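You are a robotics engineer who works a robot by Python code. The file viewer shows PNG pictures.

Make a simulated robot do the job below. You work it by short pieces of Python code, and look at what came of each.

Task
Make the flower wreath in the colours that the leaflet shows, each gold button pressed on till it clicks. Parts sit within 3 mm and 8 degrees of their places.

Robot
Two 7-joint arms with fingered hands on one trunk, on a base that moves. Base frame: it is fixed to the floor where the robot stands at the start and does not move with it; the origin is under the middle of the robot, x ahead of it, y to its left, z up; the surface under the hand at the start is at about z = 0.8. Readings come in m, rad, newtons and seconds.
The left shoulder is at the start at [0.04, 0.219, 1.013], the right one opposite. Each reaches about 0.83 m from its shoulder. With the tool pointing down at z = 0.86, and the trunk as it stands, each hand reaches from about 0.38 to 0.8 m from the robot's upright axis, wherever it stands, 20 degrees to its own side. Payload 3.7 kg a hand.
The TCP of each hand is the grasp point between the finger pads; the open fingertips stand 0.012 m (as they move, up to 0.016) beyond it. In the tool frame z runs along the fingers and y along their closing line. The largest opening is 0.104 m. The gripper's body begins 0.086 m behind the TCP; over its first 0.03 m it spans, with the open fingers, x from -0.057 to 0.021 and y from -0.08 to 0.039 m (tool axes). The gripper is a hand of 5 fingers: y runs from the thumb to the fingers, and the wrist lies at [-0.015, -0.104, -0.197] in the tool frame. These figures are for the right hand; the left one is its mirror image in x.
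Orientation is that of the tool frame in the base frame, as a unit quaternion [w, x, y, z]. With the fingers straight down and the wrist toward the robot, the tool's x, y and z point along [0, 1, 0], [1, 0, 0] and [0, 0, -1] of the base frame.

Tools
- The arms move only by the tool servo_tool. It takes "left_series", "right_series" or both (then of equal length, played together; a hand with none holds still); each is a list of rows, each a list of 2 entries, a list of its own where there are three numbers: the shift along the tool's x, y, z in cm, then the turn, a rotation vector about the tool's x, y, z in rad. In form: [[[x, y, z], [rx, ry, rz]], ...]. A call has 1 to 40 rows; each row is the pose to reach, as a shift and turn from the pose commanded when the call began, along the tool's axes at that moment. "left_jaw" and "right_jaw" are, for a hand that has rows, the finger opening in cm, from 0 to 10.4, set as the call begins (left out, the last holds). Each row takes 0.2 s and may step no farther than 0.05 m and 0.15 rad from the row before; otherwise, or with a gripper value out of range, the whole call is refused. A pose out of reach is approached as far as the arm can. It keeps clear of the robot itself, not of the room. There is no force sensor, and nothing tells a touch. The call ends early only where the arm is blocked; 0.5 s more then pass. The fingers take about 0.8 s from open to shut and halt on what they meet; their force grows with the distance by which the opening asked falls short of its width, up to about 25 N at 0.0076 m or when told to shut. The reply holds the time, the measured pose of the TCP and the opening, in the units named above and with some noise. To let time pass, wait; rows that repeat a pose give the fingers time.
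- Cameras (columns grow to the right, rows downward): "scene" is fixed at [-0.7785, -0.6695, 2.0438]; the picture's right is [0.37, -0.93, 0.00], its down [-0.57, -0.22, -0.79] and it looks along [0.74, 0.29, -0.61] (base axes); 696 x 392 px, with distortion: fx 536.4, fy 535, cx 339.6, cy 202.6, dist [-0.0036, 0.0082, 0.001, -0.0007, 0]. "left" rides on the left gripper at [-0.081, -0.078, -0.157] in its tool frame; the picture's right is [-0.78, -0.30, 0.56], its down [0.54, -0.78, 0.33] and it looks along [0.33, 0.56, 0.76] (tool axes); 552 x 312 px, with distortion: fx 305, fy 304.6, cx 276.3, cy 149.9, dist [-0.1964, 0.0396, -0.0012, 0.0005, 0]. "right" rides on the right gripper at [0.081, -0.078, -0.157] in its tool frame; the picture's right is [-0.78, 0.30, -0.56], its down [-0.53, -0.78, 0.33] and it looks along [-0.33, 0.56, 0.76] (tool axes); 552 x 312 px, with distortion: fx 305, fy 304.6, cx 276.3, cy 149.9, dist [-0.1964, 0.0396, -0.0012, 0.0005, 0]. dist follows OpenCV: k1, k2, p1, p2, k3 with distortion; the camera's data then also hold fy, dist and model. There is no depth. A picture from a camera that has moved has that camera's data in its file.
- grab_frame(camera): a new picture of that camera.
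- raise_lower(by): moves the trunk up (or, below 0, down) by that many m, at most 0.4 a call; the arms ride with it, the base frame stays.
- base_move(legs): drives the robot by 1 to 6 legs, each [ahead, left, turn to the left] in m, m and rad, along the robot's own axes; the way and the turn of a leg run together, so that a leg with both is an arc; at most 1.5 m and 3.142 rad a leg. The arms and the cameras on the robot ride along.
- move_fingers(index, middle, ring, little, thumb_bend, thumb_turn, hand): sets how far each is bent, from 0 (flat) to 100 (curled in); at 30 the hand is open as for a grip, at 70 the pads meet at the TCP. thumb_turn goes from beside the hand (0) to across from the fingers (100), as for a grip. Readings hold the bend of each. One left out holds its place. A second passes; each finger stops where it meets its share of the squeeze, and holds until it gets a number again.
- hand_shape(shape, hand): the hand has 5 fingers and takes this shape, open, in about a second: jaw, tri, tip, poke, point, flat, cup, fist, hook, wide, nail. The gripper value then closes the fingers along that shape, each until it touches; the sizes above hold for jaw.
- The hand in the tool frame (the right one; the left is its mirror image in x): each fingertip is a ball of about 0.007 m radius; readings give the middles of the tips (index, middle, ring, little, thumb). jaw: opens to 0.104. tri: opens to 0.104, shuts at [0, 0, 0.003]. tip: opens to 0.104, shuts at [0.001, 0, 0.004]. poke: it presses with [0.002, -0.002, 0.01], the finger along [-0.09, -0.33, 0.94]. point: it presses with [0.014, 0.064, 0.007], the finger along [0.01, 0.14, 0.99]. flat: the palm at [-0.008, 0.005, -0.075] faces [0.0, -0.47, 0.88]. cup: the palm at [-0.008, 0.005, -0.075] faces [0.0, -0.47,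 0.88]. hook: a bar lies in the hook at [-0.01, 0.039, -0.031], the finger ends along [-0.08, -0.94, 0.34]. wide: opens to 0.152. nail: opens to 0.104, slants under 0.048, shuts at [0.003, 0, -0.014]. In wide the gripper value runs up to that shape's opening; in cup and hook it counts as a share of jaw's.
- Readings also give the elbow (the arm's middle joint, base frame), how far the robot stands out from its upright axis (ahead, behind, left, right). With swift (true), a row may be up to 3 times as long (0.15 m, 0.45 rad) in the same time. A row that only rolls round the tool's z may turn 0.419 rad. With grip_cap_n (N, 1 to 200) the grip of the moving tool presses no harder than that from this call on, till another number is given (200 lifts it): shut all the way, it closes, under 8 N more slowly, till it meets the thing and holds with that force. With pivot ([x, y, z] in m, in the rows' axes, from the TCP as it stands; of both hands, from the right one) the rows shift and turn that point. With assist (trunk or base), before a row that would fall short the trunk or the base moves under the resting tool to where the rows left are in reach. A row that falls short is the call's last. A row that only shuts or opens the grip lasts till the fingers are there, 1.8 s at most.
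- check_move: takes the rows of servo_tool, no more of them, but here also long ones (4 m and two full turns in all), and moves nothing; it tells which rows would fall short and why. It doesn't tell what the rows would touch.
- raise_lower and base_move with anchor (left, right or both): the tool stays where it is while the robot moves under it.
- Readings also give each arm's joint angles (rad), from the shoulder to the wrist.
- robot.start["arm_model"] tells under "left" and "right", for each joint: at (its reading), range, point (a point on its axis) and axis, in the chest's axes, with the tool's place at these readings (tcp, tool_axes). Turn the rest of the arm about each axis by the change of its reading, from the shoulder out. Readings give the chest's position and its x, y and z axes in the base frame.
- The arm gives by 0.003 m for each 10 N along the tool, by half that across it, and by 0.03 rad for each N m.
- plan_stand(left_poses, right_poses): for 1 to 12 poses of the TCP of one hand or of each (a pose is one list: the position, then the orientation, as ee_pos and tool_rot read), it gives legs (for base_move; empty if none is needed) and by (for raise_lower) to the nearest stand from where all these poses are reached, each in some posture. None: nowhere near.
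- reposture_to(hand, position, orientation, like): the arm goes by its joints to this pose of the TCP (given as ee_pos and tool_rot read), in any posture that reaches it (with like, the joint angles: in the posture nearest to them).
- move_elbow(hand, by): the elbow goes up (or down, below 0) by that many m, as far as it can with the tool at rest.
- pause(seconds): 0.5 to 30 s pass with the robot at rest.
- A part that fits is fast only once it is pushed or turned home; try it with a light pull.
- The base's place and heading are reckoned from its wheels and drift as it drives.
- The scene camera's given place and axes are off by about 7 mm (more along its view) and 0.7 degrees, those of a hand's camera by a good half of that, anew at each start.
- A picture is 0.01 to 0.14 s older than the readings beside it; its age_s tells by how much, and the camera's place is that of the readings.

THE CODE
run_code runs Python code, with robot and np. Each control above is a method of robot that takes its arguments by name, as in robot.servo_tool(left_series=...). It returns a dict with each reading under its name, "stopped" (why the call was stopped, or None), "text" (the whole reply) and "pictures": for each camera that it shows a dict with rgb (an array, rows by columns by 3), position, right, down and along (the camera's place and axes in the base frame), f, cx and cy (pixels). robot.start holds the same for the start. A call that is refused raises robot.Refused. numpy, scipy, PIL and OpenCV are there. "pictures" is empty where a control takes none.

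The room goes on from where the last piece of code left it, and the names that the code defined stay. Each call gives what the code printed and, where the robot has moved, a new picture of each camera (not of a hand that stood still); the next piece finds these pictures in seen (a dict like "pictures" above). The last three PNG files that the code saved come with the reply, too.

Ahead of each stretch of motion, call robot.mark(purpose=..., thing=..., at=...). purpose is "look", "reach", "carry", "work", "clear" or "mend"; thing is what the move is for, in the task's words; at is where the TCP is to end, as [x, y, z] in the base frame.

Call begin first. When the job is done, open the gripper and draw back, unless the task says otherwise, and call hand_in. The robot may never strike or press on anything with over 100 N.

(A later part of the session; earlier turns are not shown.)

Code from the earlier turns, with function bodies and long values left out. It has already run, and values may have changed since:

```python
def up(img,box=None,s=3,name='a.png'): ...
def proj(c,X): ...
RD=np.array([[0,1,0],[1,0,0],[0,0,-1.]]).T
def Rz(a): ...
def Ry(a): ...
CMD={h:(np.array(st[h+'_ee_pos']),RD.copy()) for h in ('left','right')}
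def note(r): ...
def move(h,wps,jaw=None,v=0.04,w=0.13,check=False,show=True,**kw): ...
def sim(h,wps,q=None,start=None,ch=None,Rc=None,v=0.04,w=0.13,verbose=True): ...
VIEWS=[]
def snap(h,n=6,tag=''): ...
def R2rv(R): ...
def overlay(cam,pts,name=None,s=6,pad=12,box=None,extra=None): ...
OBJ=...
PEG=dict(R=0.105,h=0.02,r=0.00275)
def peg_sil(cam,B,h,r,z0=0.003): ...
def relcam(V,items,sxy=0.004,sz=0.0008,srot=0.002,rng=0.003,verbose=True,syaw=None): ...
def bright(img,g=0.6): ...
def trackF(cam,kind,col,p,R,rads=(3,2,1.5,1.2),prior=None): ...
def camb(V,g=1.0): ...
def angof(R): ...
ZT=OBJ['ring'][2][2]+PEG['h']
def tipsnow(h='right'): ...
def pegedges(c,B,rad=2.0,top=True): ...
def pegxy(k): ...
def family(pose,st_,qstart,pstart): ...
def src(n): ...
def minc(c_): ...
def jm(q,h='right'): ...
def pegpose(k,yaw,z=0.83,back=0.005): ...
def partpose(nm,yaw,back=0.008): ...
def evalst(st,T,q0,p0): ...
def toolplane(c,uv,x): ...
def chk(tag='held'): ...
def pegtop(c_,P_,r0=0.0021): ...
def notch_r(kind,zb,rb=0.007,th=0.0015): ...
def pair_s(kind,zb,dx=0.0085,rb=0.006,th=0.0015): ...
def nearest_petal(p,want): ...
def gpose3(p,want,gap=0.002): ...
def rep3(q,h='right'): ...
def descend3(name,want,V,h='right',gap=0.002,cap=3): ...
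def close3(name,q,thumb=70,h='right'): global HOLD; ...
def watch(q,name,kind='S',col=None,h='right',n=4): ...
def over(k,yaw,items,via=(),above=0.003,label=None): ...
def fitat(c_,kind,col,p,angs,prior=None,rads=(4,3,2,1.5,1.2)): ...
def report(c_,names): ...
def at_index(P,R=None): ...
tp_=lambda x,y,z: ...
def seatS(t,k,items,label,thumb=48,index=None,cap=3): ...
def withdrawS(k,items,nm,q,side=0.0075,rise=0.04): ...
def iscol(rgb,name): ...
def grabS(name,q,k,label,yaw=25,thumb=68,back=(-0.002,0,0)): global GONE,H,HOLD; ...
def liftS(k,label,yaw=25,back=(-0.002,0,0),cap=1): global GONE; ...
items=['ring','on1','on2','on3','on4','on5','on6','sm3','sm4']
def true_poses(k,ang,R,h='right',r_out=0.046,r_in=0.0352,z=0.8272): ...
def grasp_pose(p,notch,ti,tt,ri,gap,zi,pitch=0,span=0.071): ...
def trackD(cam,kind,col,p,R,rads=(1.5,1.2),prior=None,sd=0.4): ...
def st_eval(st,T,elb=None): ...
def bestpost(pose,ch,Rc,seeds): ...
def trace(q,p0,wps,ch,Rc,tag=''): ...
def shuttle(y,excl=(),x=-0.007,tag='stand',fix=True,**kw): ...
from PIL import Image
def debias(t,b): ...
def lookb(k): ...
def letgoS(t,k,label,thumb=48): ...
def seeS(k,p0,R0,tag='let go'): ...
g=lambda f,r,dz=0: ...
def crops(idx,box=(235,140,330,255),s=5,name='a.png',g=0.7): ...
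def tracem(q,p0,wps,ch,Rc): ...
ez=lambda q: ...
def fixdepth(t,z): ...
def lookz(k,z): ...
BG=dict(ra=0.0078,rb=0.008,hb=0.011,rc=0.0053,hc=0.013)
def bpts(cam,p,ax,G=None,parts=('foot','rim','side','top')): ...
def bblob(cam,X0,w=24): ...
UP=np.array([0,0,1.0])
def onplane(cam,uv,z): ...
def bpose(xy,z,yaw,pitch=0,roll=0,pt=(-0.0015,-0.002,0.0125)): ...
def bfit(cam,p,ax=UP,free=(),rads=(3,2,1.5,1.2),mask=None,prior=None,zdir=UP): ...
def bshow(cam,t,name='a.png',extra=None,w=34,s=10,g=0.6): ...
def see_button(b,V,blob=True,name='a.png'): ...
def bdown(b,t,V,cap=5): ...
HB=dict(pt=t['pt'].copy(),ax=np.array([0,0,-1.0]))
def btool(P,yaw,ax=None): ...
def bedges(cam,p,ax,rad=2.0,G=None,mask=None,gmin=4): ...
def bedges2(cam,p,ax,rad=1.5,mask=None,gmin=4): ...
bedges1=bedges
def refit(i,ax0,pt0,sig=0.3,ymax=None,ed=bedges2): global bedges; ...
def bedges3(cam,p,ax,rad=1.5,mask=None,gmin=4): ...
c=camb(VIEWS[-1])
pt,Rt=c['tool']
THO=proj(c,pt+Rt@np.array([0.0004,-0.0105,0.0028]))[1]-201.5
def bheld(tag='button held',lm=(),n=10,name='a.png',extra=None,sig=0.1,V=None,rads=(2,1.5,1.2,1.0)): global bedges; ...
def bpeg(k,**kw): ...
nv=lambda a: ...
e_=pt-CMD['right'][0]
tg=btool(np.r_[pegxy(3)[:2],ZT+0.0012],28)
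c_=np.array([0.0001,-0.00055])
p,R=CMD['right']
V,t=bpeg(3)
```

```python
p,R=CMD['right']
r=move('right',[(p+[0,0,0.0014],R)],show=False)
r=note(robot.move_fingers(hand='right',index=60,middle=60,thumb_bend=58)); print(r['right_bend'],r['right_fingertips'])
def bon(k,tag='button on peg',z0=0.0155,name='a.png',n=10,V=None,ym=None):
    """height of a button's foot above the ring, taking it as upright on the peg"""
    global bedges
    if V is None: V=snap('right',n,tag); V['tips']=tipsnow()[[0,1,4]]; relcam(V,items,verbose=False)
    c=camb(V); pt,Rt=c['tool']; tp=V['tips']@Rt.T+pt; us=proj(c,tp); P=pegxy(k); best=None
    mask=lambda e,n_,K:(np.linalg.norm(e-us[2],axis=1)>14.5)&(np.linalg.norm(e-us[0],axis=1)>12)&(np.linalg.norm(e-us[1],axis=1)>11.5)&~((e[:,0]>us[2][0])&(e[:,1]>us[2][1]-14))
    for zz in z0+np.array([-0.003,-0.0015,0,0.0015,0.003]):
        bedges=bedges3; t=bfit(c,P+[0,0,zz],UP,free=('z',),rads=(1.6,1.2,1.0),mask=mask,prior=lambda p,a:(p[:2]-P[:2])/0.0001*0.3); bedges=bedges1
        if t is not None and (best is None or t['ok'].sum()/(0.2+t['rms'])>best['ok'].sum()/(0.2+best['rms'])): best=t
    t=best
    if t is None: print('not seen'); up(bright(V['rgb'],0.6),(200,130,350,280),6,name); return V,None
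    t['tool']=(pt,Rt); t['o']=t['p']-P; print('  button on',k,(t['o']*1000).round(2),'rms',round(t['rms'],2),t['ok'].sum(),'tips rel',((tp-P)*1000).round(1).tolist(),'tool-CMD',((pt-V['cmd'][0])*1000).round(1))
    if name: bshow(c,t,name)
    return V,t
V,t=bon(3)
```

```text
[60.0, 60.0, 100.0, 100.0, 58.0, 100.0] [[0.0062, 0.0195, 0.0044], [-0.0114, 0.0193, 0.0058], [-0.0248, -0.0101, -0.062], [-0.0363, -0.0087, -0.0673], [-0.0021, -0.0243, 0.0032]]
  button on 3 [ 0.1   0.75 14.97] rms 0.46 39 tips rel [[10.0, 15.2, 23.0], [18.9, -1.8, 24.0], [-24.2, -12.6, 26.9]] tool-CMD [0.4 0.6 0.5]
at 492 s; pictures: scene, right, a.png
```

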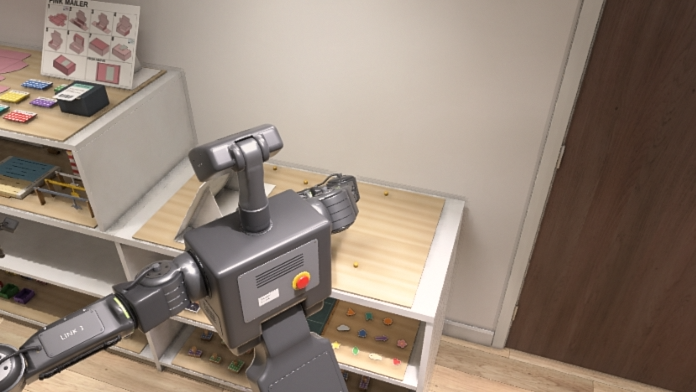

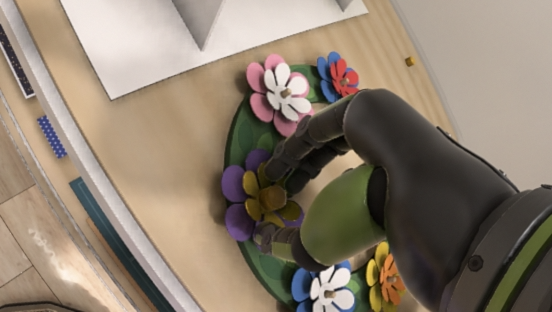

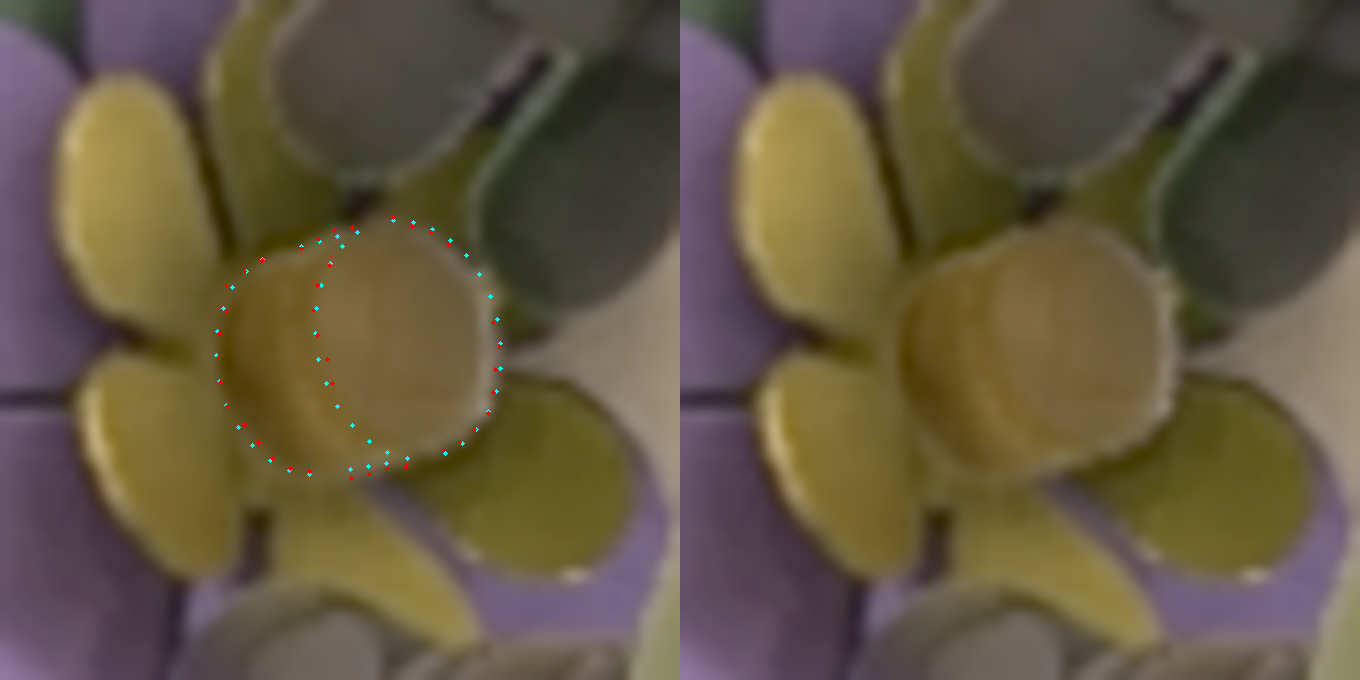

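```python
p,R=CMD['right']; pt,Rt=t['tool']; e_=pt-p; ti=V['tips'][0]; Pb=np.r_[t['p'][:2]*0.6+pegxy(3)[:2]*0.4,pegxy(3)[2]]
top=t['o'][2]+BG['hc']; fp=lambda h,sh=0:(Pb+[0,0,top+0.007+h]-R@ti-e_+sh,R)
robot.mark(purpose='work',thing='gold button',at=fp(-0.006)[0].tolist())
W=[(p+[0,0,fp(0.003)[0][2]-p[2]-0.002],R),((p+fp(0)[0])/2*[1,1,0]+[0,0,fp(0.004)[0][2]],R),fp(0.002),fp(-0.001),fp(-0.004)]
qq,e,w=sim('right',W)
r=move('right',W,grip_cap_n=200,show=False); print(r['right_bend'],r['right_fingertips'][0],r['stopped'])
V,t2=bon(3,'pressing',z0=0.014)
```

```text
right err 0.0 {'leaf': 0.111, 'wall': 0.382, 'box': 0.482, 'body': 0.13, 'table': 0.141, 'cam': 0.059} q [ 0.95  0.73 -1.44  2.07  0.45 -1.78  1.76] elbow [ 0.467 -0.197  1.077]
[61.0, 60.0, 100.0, 100.0, 56.0, 100.0] [0.0058, 0.0196, 0.0033] None
  button on 3 [ 0.03  0.18 13.25] rms 0.34 33 tips rel [[1.0, 1.1, 34.3], [9.9, -15.0, 35.2], [-36.1, -24.8, 36.1]] tool-CMD [0.3 1.7 1.6]
at 493 s; pictures: scene, right, a.png
```

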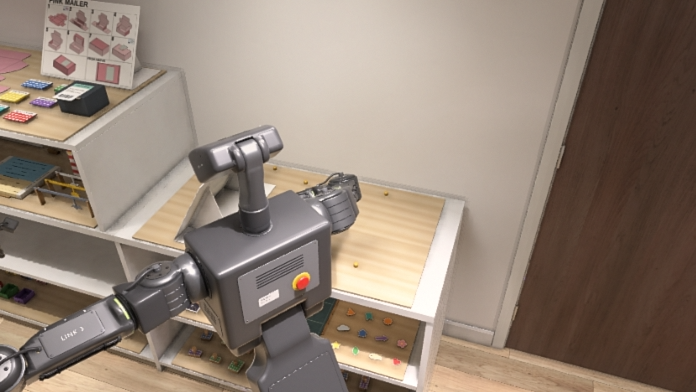

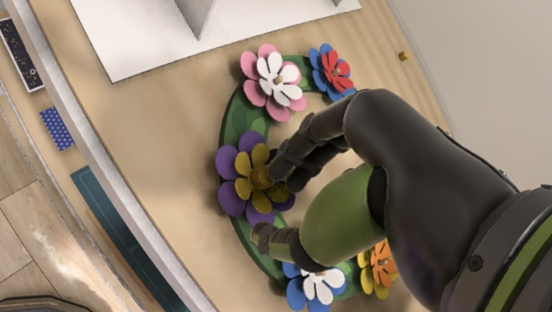

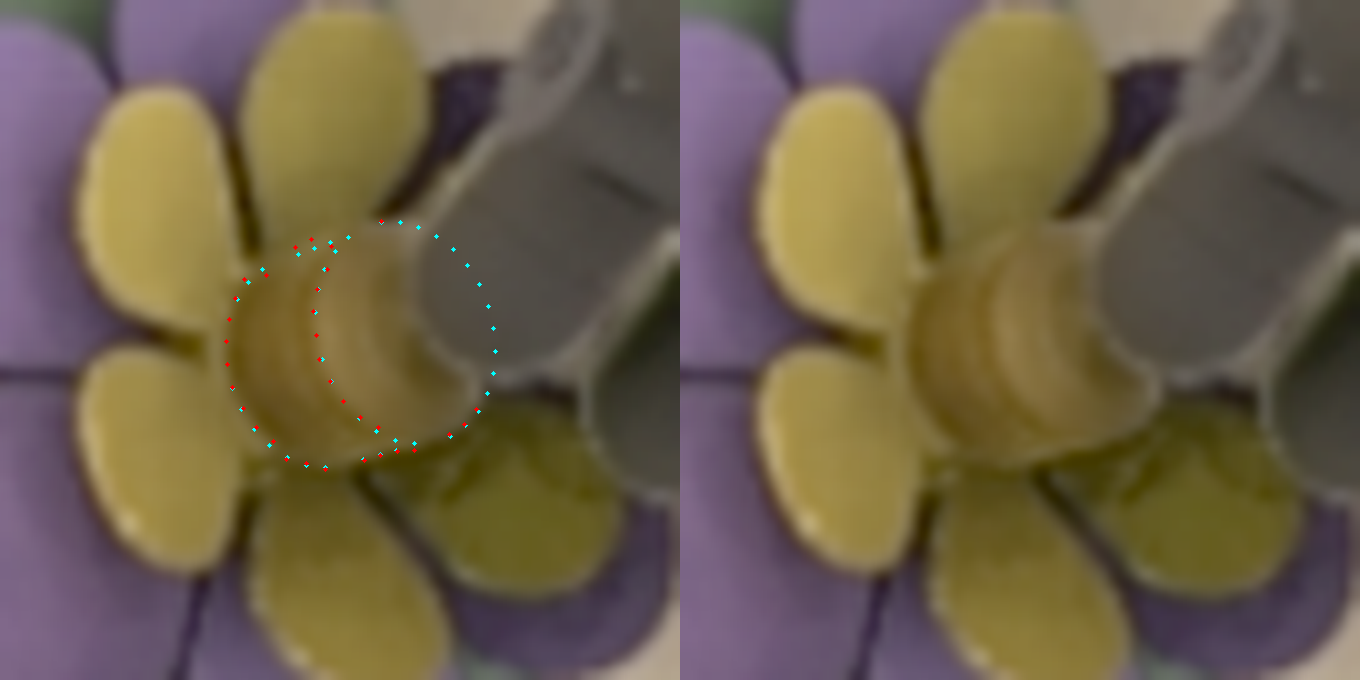

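```python
p,R=CMD['right']; r=move('right',[(p+[0,-0.0004,-0.003],R)],show=False); print(r['right_bend'],r['right_fingertips'][0],r['stopped'],r['right_ee_pos'])
V,t2=bon(3,'pressing',z0=0.013); crops([-2,-1],box=(232,145,300,210),s=10,name='b.png',g=0.55)
```

```text
[63.0, 60.0, 100.0, 100.0, 56.0, 100.0] [0.0077, 0.0154, 0.0039] None [0.3667, 0.0661, 0.8573]
  button on 3 [ 0.03  0.16 13.31] rms 0.36 35 tips rel [[1.0, 0.7, 35.0], [13.9, -14.4, 36.0], [-32.2, -25.0, 36.4]] tool-CMD [4.3 2.3 5.1]
at 494 s; pictures: scene, right, a.png, b.png
```

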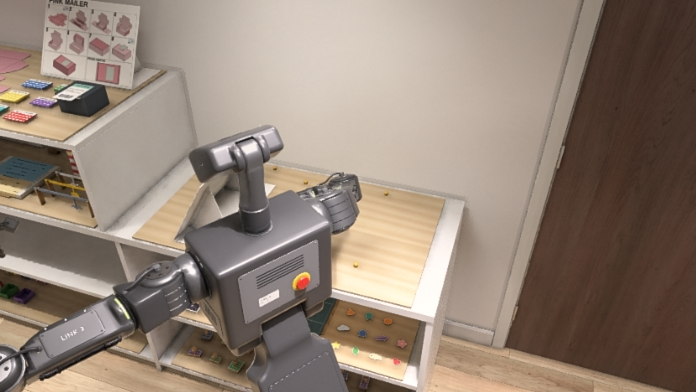

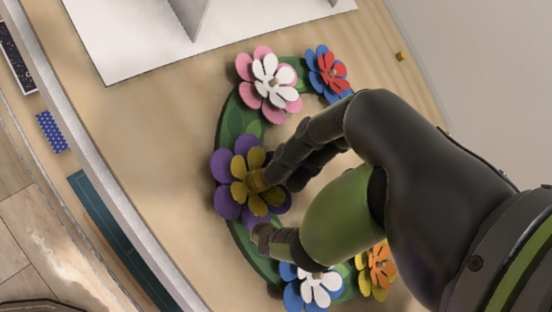

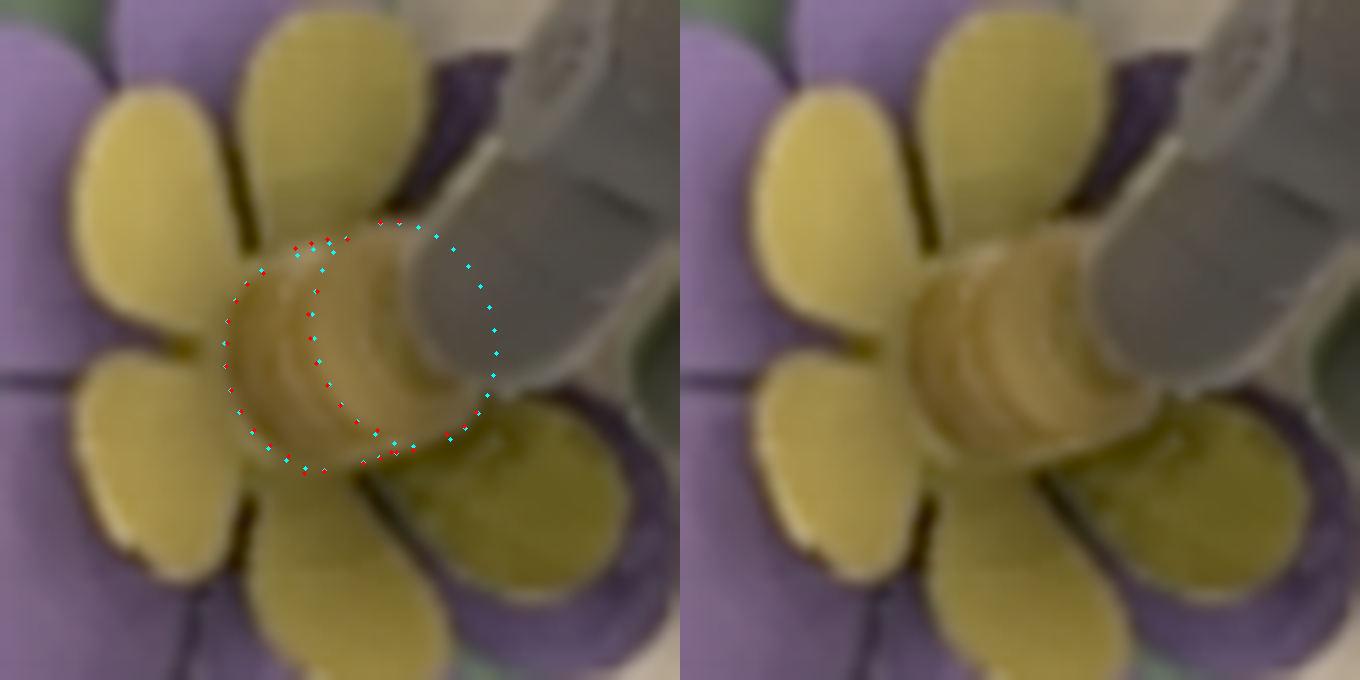

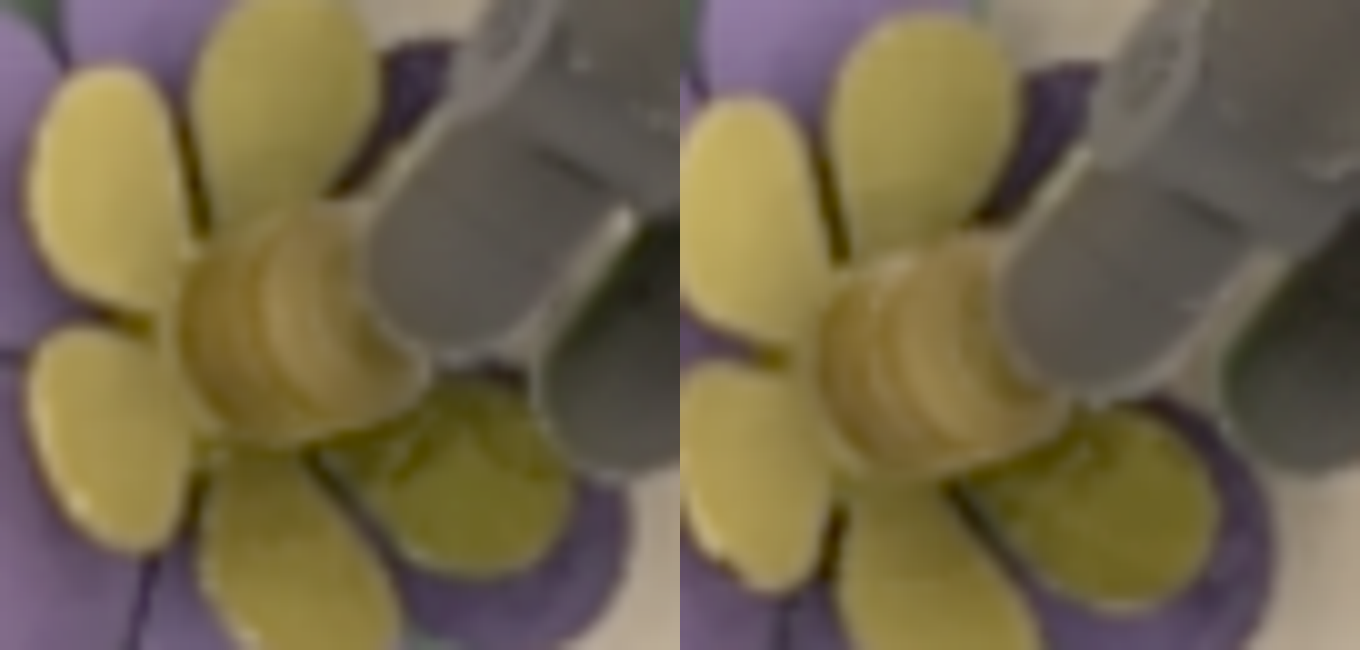

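```python
p,R=CMD['right']; RB=Rz(28)@RD
gp=lambda h:(Pb+[0,0,0.0133+h]-RB@np.array([-0.002,-0.001,0.0140])-[0.0003,0.0005,0.0003],RB)
robot.mark(purpose='work',thing='gold button',at=gp(0.0025)[0].tolist())
W=[(p+[0,0,0.005],R),(p+[0,0,0.011],R),(gp(0.015)[0],RB),gp(0.005),gp(0)]
r=move('right',W,grip_cap_n=3,show=False); V,t=bon(3,'before pull',z0=0.0135); print(r['right_bend']); report(camb(V),['on3','sm3'])
```

```text
button on 3 [ 0.06  0.48 15.27] rms 0.47 45 tips rel [[14.1, 16.7, 24.7], [22.0, 1.7, 24.8], [-22.0, -9.1, 25.5]] tool-CMD [0.1 0.5 1.5]
[60.0, 61.0, 100.0, 100.0, 56.0, 100.0]
  on3 [-0.  -0.1  6.3] ang 1.2 was 2.4 rms 0.33 37
  sm3 [ 1.7  1.2 12.4] ang -1.9 was 4.1 rms 0.55 54
at 496 s; pictures: scene, right, a.png
```

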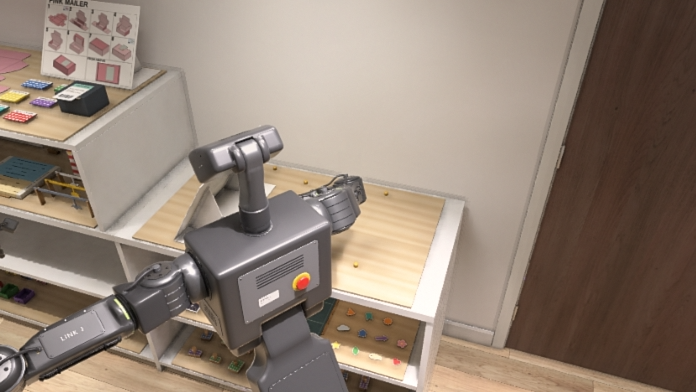

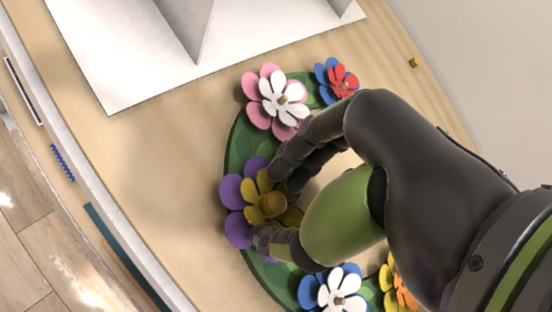

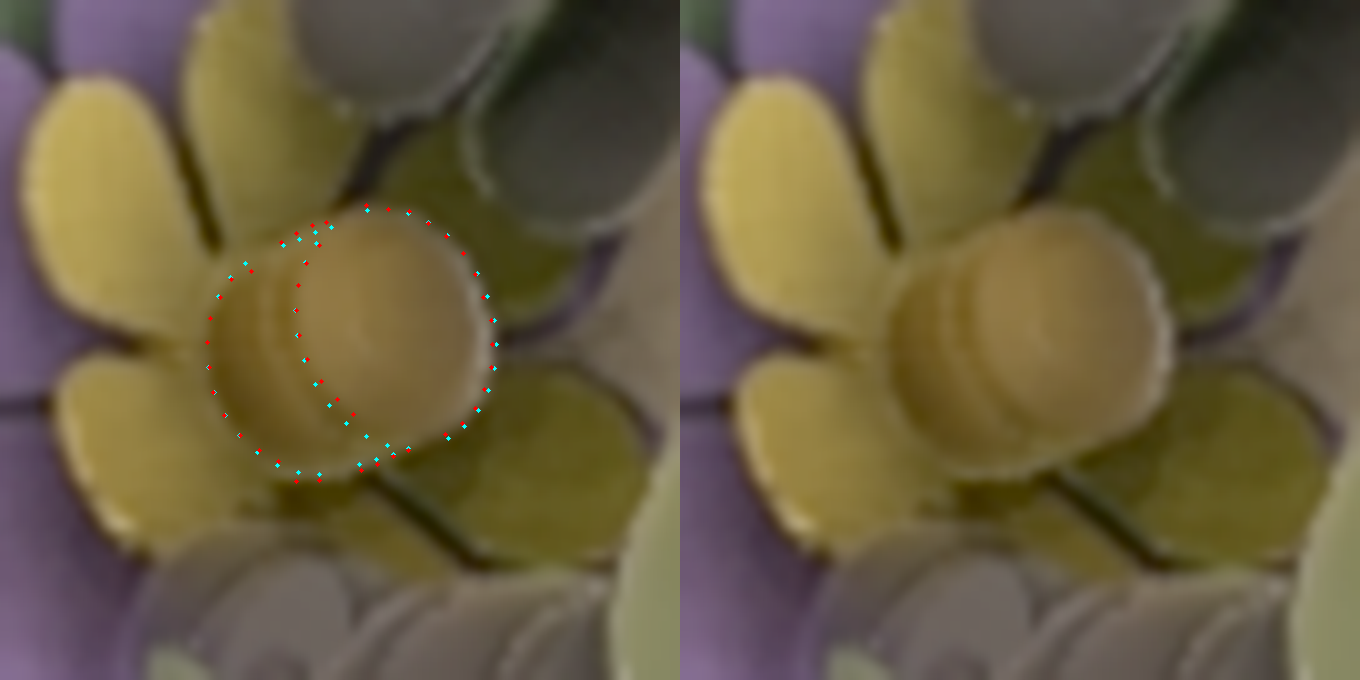

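```python
n_=len(VIEWS); ims=[]
for i in range(n_-4,n_):
    v=VIEWS[i]; c=camb(v); P=pegxy(3); print(i,v['tag'],'d',(v['d']*1000).round(1))
    for nm in ('on3','sm3','sm2','sm4'):
        k,col,pp=OBJ[nm][:3]; qq=trackF(c,k,col,pp[:3],Rz(np.degrees(pp[3])),rads=(3,2,1.5,1.2),prior=lambda p,R:(p[:2]-pp[:2])/0.0002*0.3)
        if qq: print('    ',nm,((qq['p']-pegxy(int(nm[-1])))*1000).round(2),qq['R'][:2,2].round(3),round(angof(qq['R']),1),round(qq['rms'],2),qq['ok'].sum())
    u=proj(c,P+[0,0,0.0124]); a=np.radians(np.arange(0,360,15)); hub=np.c_[P[0]+0.00786*np.cos(a),P[1]+0.00786*np.sin(a),0*a+P[2]+0.0124]
    cc=dict(c); cc['rgb']=bright(c['rgb'],0.55); box=tuple(int(round(x)) for x in(u[0]-28,u[1]-30,u[0]+32,u[1]+26)); ims.append(overlay(cc,hub,None,12,box=box))
Image.fromarray(np.vstack([np.hstack(ims[:2]),np.hstack(ims[2:])])).save('a.png')
```

```text
354 button on peg d [ 0.2  0.1  0.1  1.9 -3.  -1.4]
     on3 [-0.08  0.32  6.3 ] [ 0.005 -0.014] 1.6 0.36 38
     sm3 [ 0.51  0.86 13.67] [0.083 0.113] -4.6 0.39 65
     sm2 [ 0.04  0.35 12.45] [-0.011  0.004] 3.0 0.22 107
     sm4 [ 0.3   0.26 12.64] [-0.01   0.003] 2.4 0.13 71
355 pressing d [ 0.6  0.4  0.4  3.4 -2.3 -1. ]
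     on3 [-0.    0.04  6.75] [-0.008 -0.002] 0.9 0.25 44
     sm3 [ 0.14  0.22 12.4 ] [-0.023  0.002] -5.9 0.3 80
     sm2 [ 0.04  0.32 12.54] [-0.016 -0.003] 3.0 0.2 106
     sm4 [ 0.24  0.22 12.78] [-0.01   0.008] 2.5 0.19 61
356 pressing d [ 1.   0.1 -0.5  0.4 -1.4 -0.5]
     on3 [0.   0.01 6.49] [-0.011 -0.012] 1.0 0.28 45
     sm3 [ 0.03  0.18 12.59] [-0.014  0.006] -5.6 0.31 83
     sm2 [ 0.02  0.32 12.6 ] [-0.015 -0.   ] 3.2 0.17 105
     sm4 [ 0.29  0.17 12.76] [-0.011  0.013] 2.4 0.2 64
357 before pull d [ 0.8 -0.5  0.7 -0.6 -2.6 -1.1]
     on3 [-0.13  0.08  6.22] [ 0.003 -0.015] 1.5 0.32 38
     sm3 [ 0.3   0.76 13.84] [0.097 0.116] -5.0 0.43 66
     sm2 [ 0.03  0.37 12.52] [-0.016  0.004] 2.7 0.17 103
     sm4 [ 0.36  0.27 12.73] [-0.015  0.004] 2.3 0.21 63
at 496 s; pictures: a.png
```

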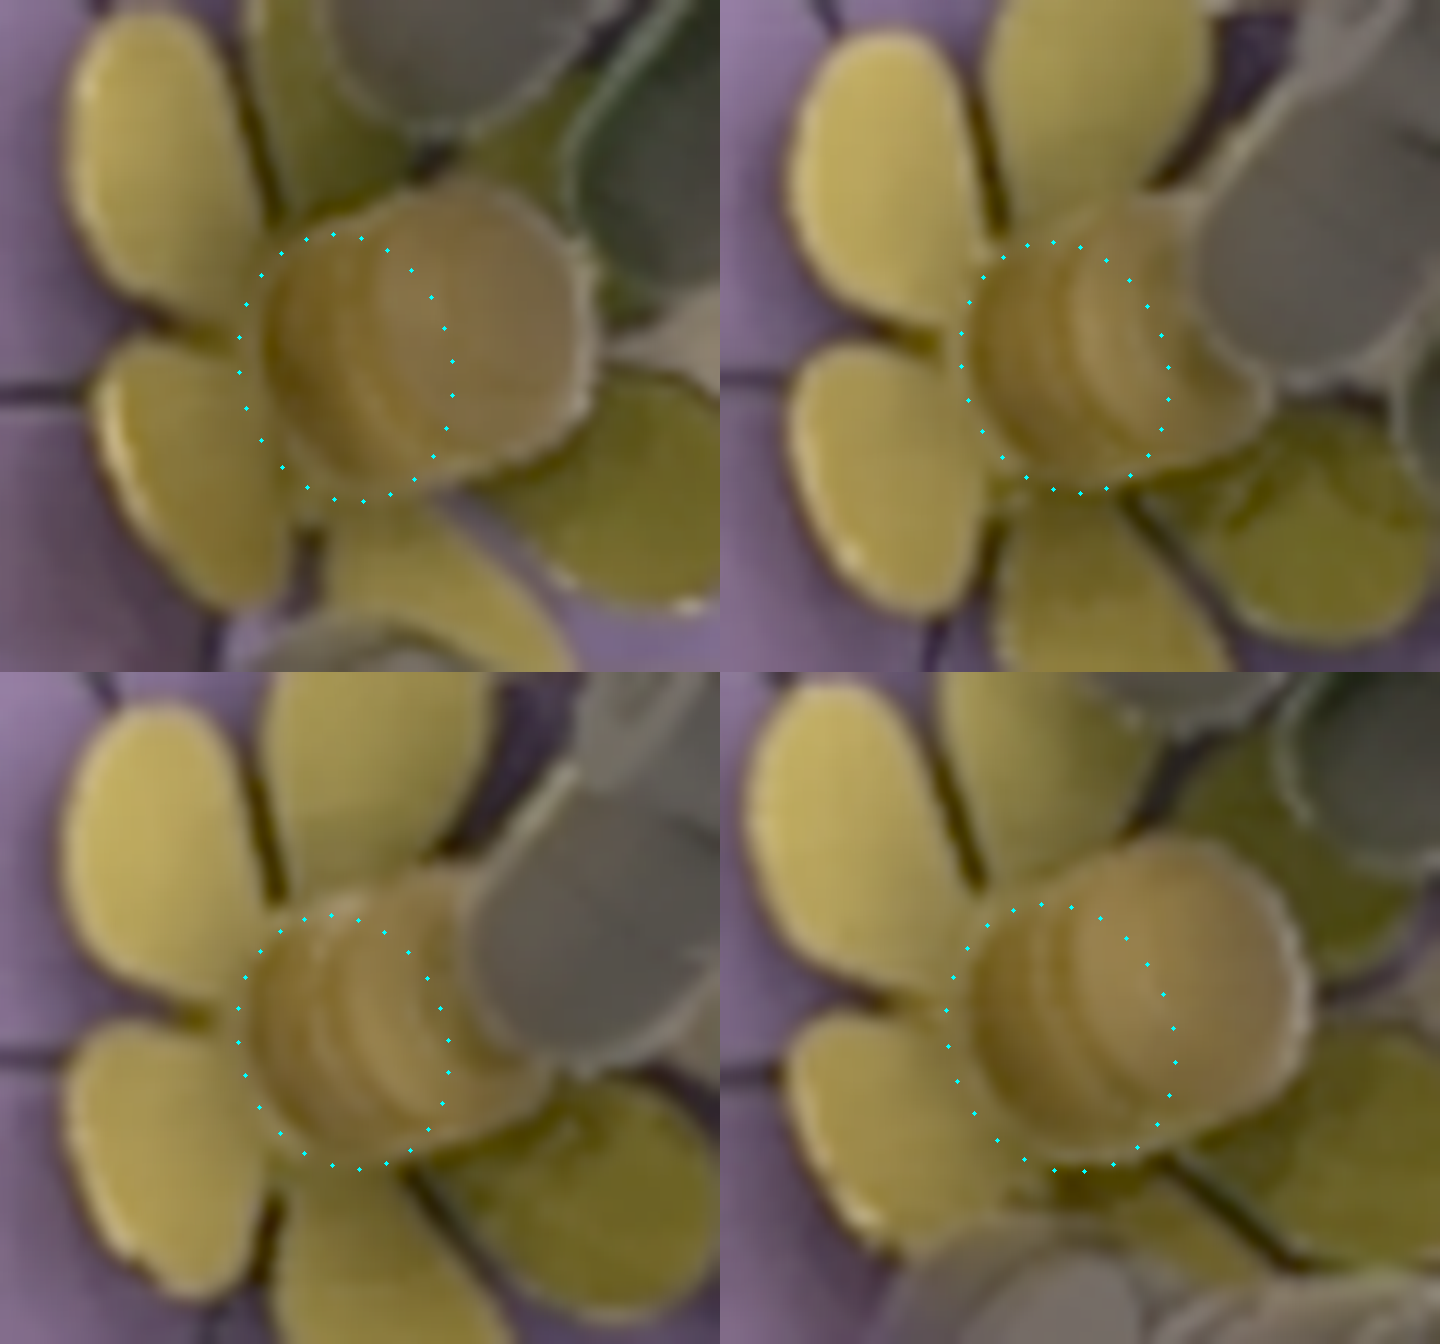

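```python
OBJ['sm3'][2][3]=np.radians(-5.3); OBJ['on3'][2][3]=np.radians(1.2)
p,R=CMD['right']; robot.mark(purpose='mend',thing='small yellow flower',at=(p+[0.02,0.012,0]).tolist())
r=move('right',[(p+[0,0,0.008],R),(p+[0.012,0.006,0.028],R)],grip_cap_n=200,show=False)
r=note(robot.hand_shape(shape='poke',hand='right')); print(r['time_s'],r['right_shape'],r['right_bend'],r['right_fingertips'],r['right_gripper_width'])
V,t=bon(3,'poke hover',z0=0.0135); report(camb(V),['on3','sm3'])
```

```text
498.0 poke [66.0, 90.0, 92.0, 91.0, 100.0, 95.0] [[0.0015, 0.0067, 0.0042], [-0.0085, -0.0031, -0.04], [-0.0245, -0.0077, -0.0499], [-0.0391, -0.0093, -0.0556], [0.0108, 0.001, -0.038]] 0.0
  button on 3 [ 0.05  0.15 14.36] rms 0.27 45 tips rel [[15.8, 12.6, 49.8], [12.5, -1.2, 95.8], [6.6, 17.8, 92.7]] tool-CMD [-0.   0.  -0.5]
  on3 [0.2 0.1 6.3] ang 1.1 was 1.2 rms 0.35 52
  sm3 [ 0.2  0.3 12.4] ang -4.2 was -5.3 rms 0.24 90
at 498 s; pictures: scene, right, a.png
```

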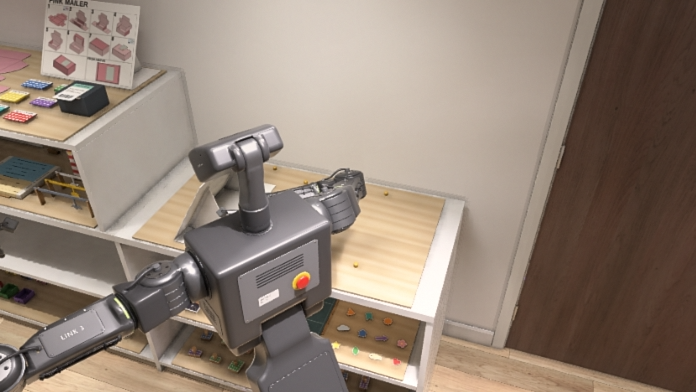

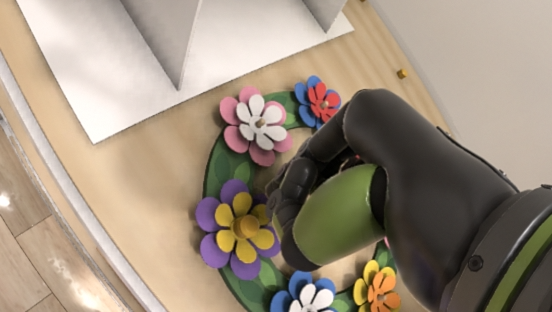

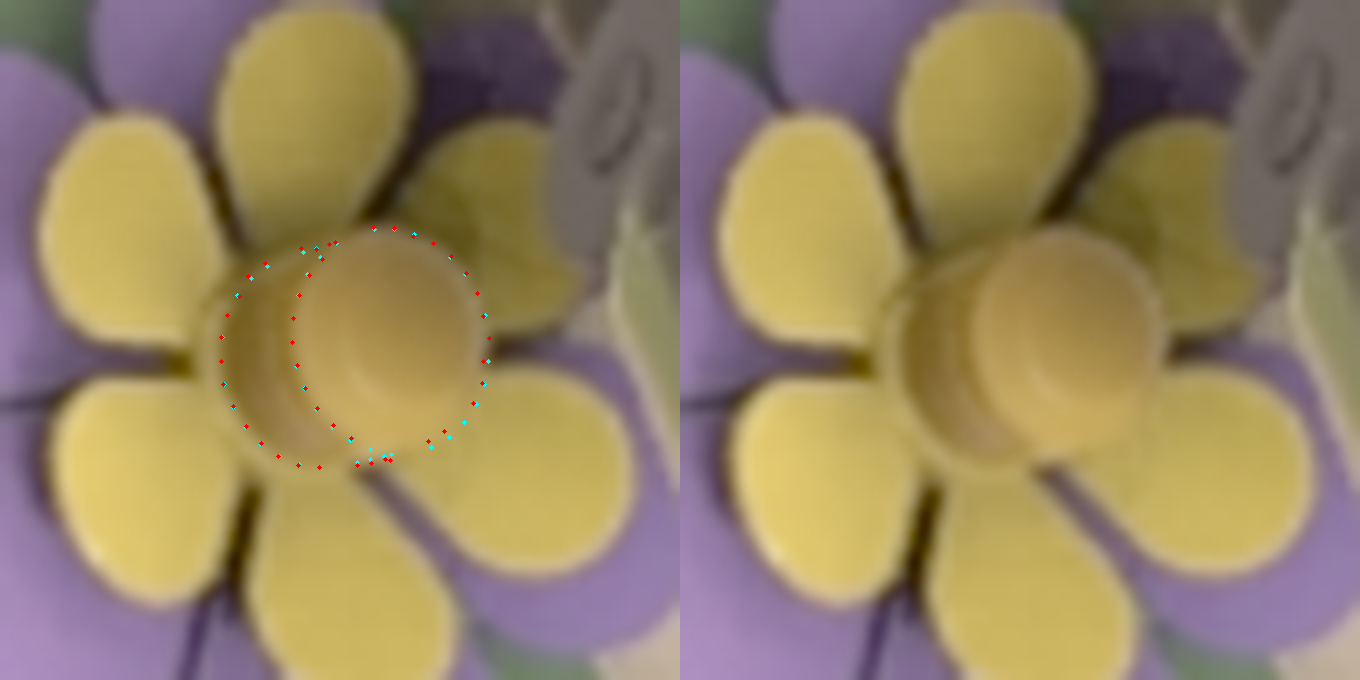

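```python
OBJ['sm3'][2][3]=np.radians(-4.2)
def tipat(k,r,ang,h,R,ti,e=0): return (pegxy(k)+Rz(ang)[:,0]*r+[0,0,h]-R@ti-e,R)
ti=np.array([0.0026,0.0003,0.0034])
r=move('right',[tipat(3,0.033,27,0.040,RB,ti),tipat(3,0.034,27,0.030,RB,ti)],show=False); ti=tipsnow()[0]; print(r['right_bend'],r['right_fingertips'][0],ti)
V=snap('right',8,'true3'); relcam(V,items); c_=camb(V); pt,Rt=c_['tool']; e_=pt+Rt@ti-(CMD['right'][0]+RB@ti); print('e',(e_*1000).round(1))
def tipnow(k,V):
    pt,Rt=camb(V)['tool']; d_=tipsnow()[0]@Rt.T+pt-pegxy(k); print('  index r',np.hypot(*d_[:2]).round(4),'angle',np.degrees(np.arctan2(d_[1],d_[0])).round(1),'z',d_[2].round(4)); return d_
tipnow(3,V)
```

```text
[71.0, 93.0, 95.0, 96.0, 100.0, 100.0] [0.0018, -0.0002, 0.0026] [ 0.00160838 -0.00028688  0.0032    ]
  landmarks [('ring', 40), ('on1', 42), ('on2', 70), ('on3', 60), ('on4', 17), ('on5', 19), ('sm3', 100), ('sm1', 40), ('sm2', 114), ('sm5', 25)] rms 0.28 d [ 0.9 -0.  -0.3 -0.5 -2.7 -2.9]
e [ 0.8 -0.1 -1.1]
  index r 0.0341 angle 24.5 z 0.0291
at 499 s; pictures: scene, right
```

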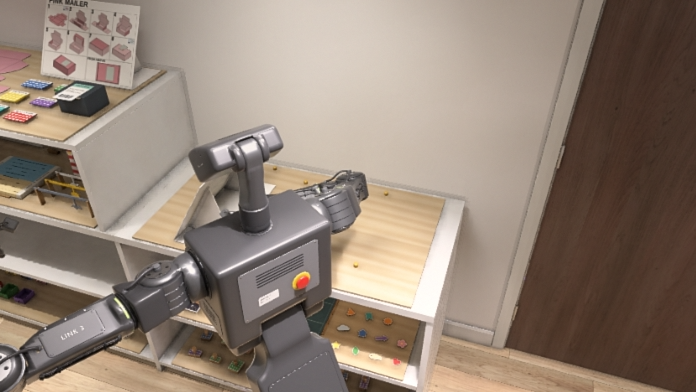

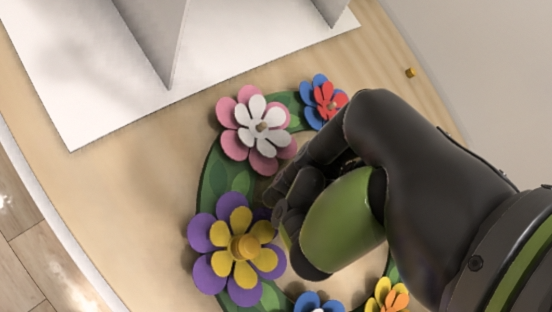

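```python
g3=lambda r,a,h:tipat(3,r,a,h,RB,ti,e_)
r=move('right',[g3(0.033,27,0.0215),g3(0.029,29,0.0203),g3(0.0277,33,0.0203),g3(0.0277,36.5,0.0203)],show=False)
V=snap('right',8,'true3b'); relcam(V,[n for n in items if n not in('on3','sm3')]); c_=camb(V); report(c_,['on3','sm3']); tipnow(3,V)
```

```text
landmarks [('ring', 35), ('on1', 27), ('on2', 59), ('on4', 19), ('on5', 13), ('sm1', 31), ('sm2', 113), ('sm5', 12)] rms 0.28 d [ 0.9  0.1  0.3 -0.6 -1.3 -0.3]
  on3 [ 0.1 -0.2  6.5] ang 1.4 was 1.2 rms 0.35 48
  sm3 [-0.2 -0.1 12.5] ang 2.2 was -4.2 rms 0.31 74
  index r 0.028 angle 40.0 z 0.0212
at 500 s; pictures: scene, right
```

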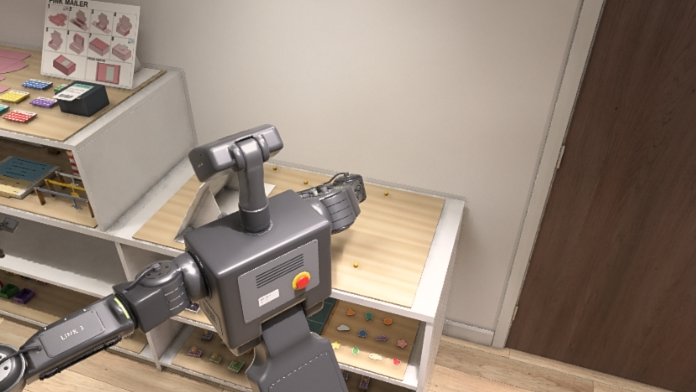

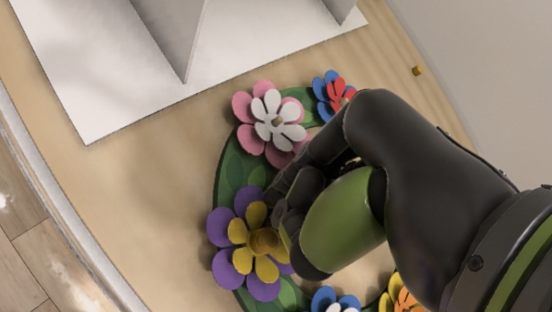

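```python
OBJ['sm3'][2][3]=np.radians(2.2); OBJ['on3'][2][3]=np.radians(1.4)
RPk=Rz(28)@Ry(10)@RD; e_=np.array([0.0005,0.0004,-0.0003]); yb=Rz(28)[:,0]
pk=lambda k,h,back=0,R=RPk:(pegxy(k)+[0,0,h]-yb*back-R@ti-e_,R)
robot.mark(purpose='work',thing='gold button',at=pk(3,0.028)[0].tolist())
W=[g3(0.031,34,0.022),g3(0.030,33,0.032),(tipat(3,0.012,30,0.040,RPk,ti,e_)),pk(3,0.038),pk(3,0.0345),pk(3,0.030,0.001)]
qq,e,w=sim('right',W)
r=move('right',W,show=False); print(r['right_bend'],r['right_fingertips'][0],r['stopped'])
V,t=bon(3,'pressing',z0=0.0135); pt,Rt=camb(V)['tool']; print('rot err',R2rv(Rt@CMD['right'][1].T).round(4))
```

```text
right err 0.0001 {'leaf': 0.09, 'wall': 0.37, 'box': 0.48, 'body': 0.155, 'table': 0.127, 'cam': 0.059} q [ 0.96  0.81 -1.36  2.    0.63 -1.58  1.69] elbow [ 0.478 -0.217  1.087]
[72.0, 93.0, 95.0, 96.0, 100.0, 100.0] [0.0025, -0.0012, 0.0014] None
  button on 3 [ 0.06  0.35 13.55] rms 0.34 29 tips rel [[-2.9, 0.1, 33.1], [7.9, -6.9, 83.1], [0.0, 6.1, 77.1]] tool-CMD [0.1 0.4 3.2]
rot err [-0.0008 -0.0042 -0.0022]
at 502 s; pictures: scene, right, a.png
```

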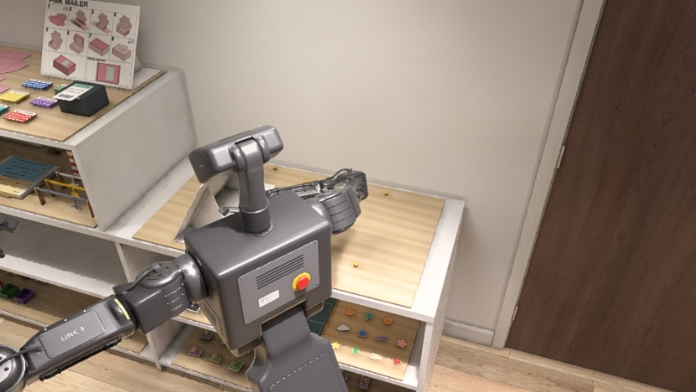

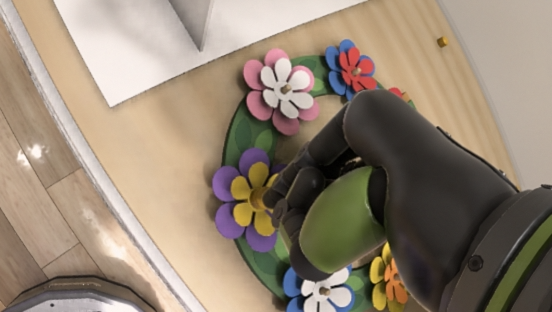

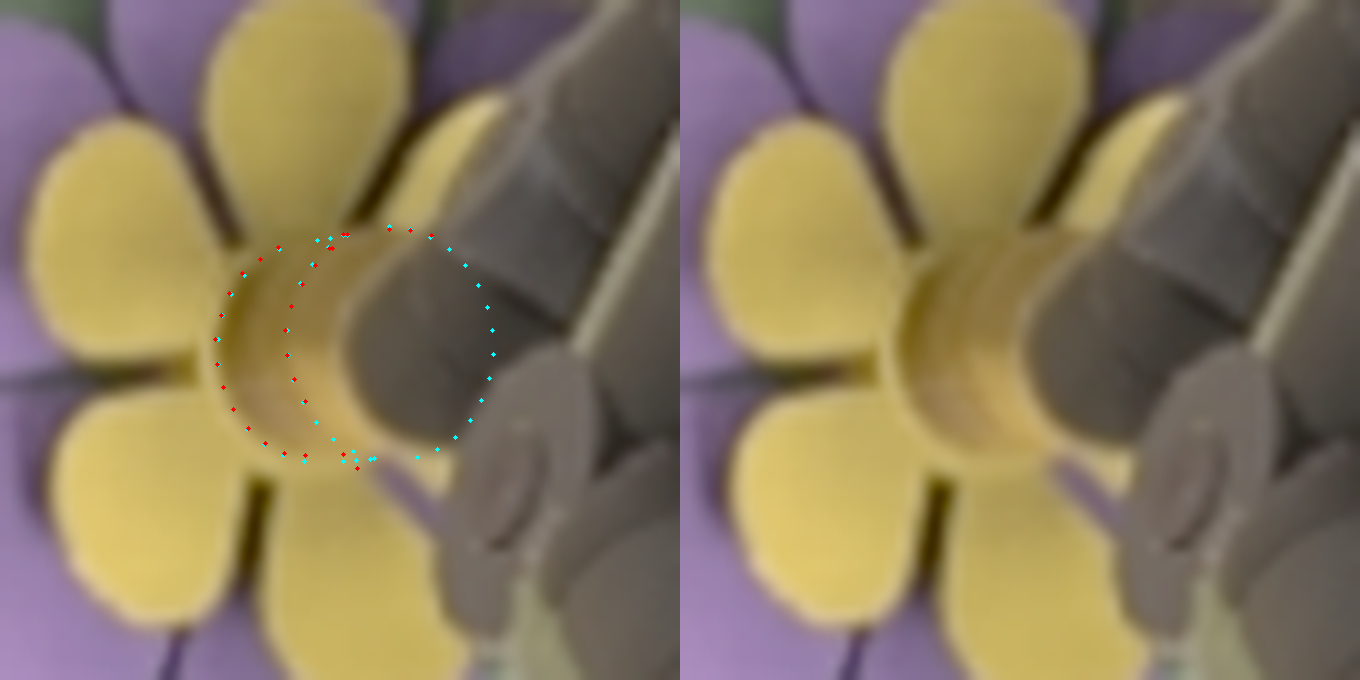

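```python
r=move('right',[pk(3,0.028,-0.0003),pk(3,0.026,-0.0012)],show=False); print(r['right_bend'],r['right_fingertips'][0],r['stopped'],r['right_ee_pos'],CMD['right'][0])
V,t=bon(3,'pressing',z0=0.013); pt,Rt=camb(V)['tool']; print('rot err',R2rv(Rt@CMD['right'][1].T).round(4),'d',(V['d']*1000).round(1))
```

```text
[73.0, 93.0, 95.0, 96.0, 100.0, 100.0] [0.0036, -0.0045, 0.0004] None [0.3805, 0.0792, 0.8534] [0.38354266 0.08095049 0.84715053]
  button on 3 [ 0.08  0.43 13.56] rms 0.27 31 tips rel [[-2.6, -0.2, 34.5], [11.1, -6.4, 81.5], [2.2, 6.7, 75.5]] tool-CMD [1.3 0.5 5.7]
rot err [ 0.0019 -0.0051 -0.0013] d [ 0.4 -0.3  0.1  0.3 -2.5 -2.2]
at 503 s; pictures: scene, right, a.png
```

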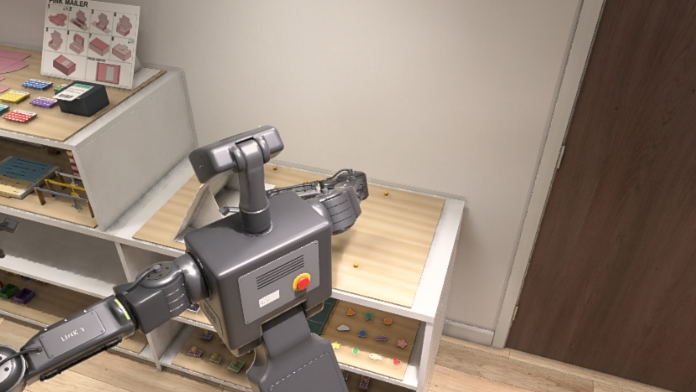

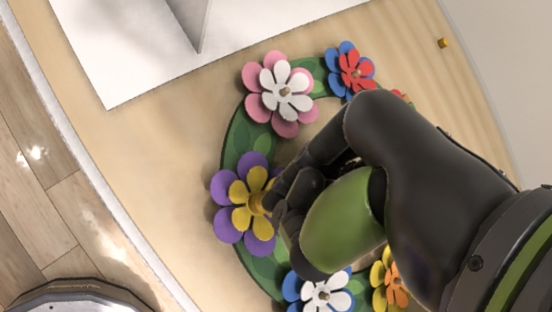

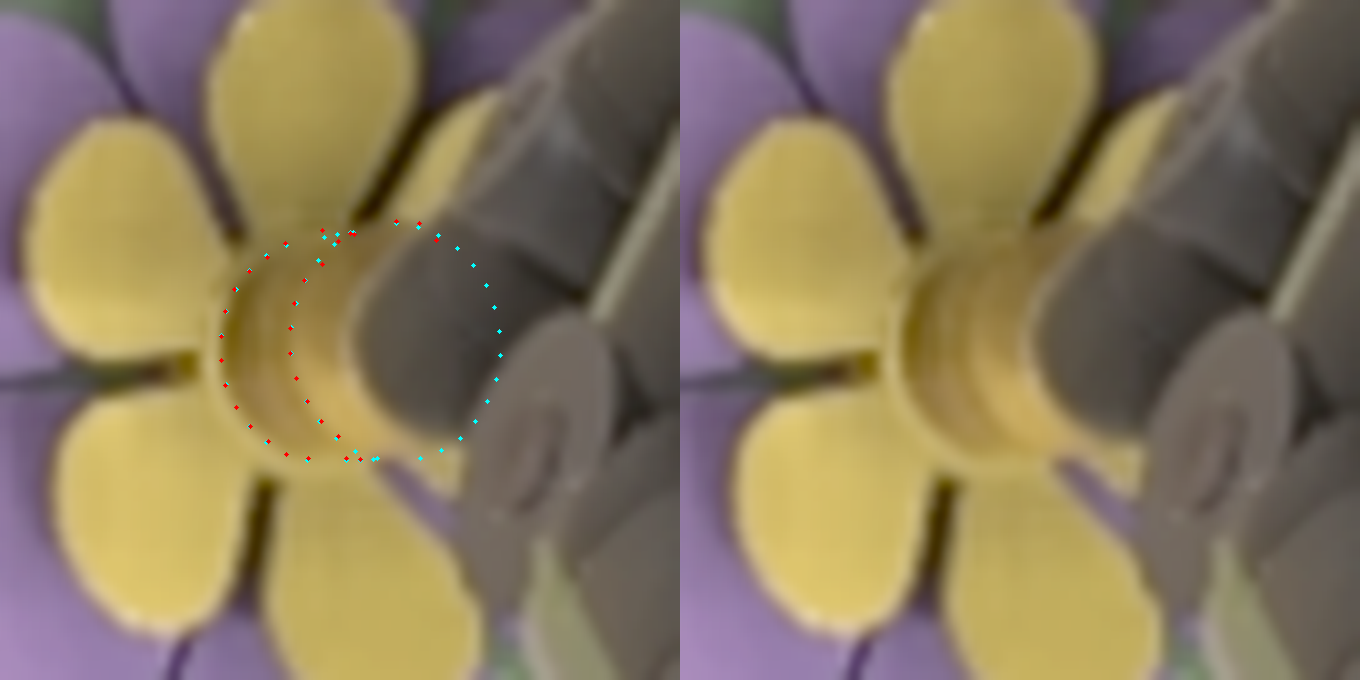

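```python
r=move('right',[pk(3,0.032,-0.0005),pk(3,0.038),(pk(3,0.050,-0.010)[0],RB)],show=False)
V,t=bon(3,'after press',z0=0.0138); report(camb(V),['on3','sm3'])
```

```text
button on 3 [ 0.07  0.5  13.64] rms 0.38 46 tips rel [[10.1, 5.0, 50.1], [12.1, -5.8, 100.1], [5.2, 7.3, 94.1]] tool-CMD [ 0.8 -0.5 -0.1]
  on3 [0.4 0.1 6.3] ang 1.3 was 1.4 rms 0.28 54
  sm3 [-0.   0.3 12.5] ang 2.4 was 2.2 rms 0.23 94
at 504 s; pictures: scene, right, a.png
```

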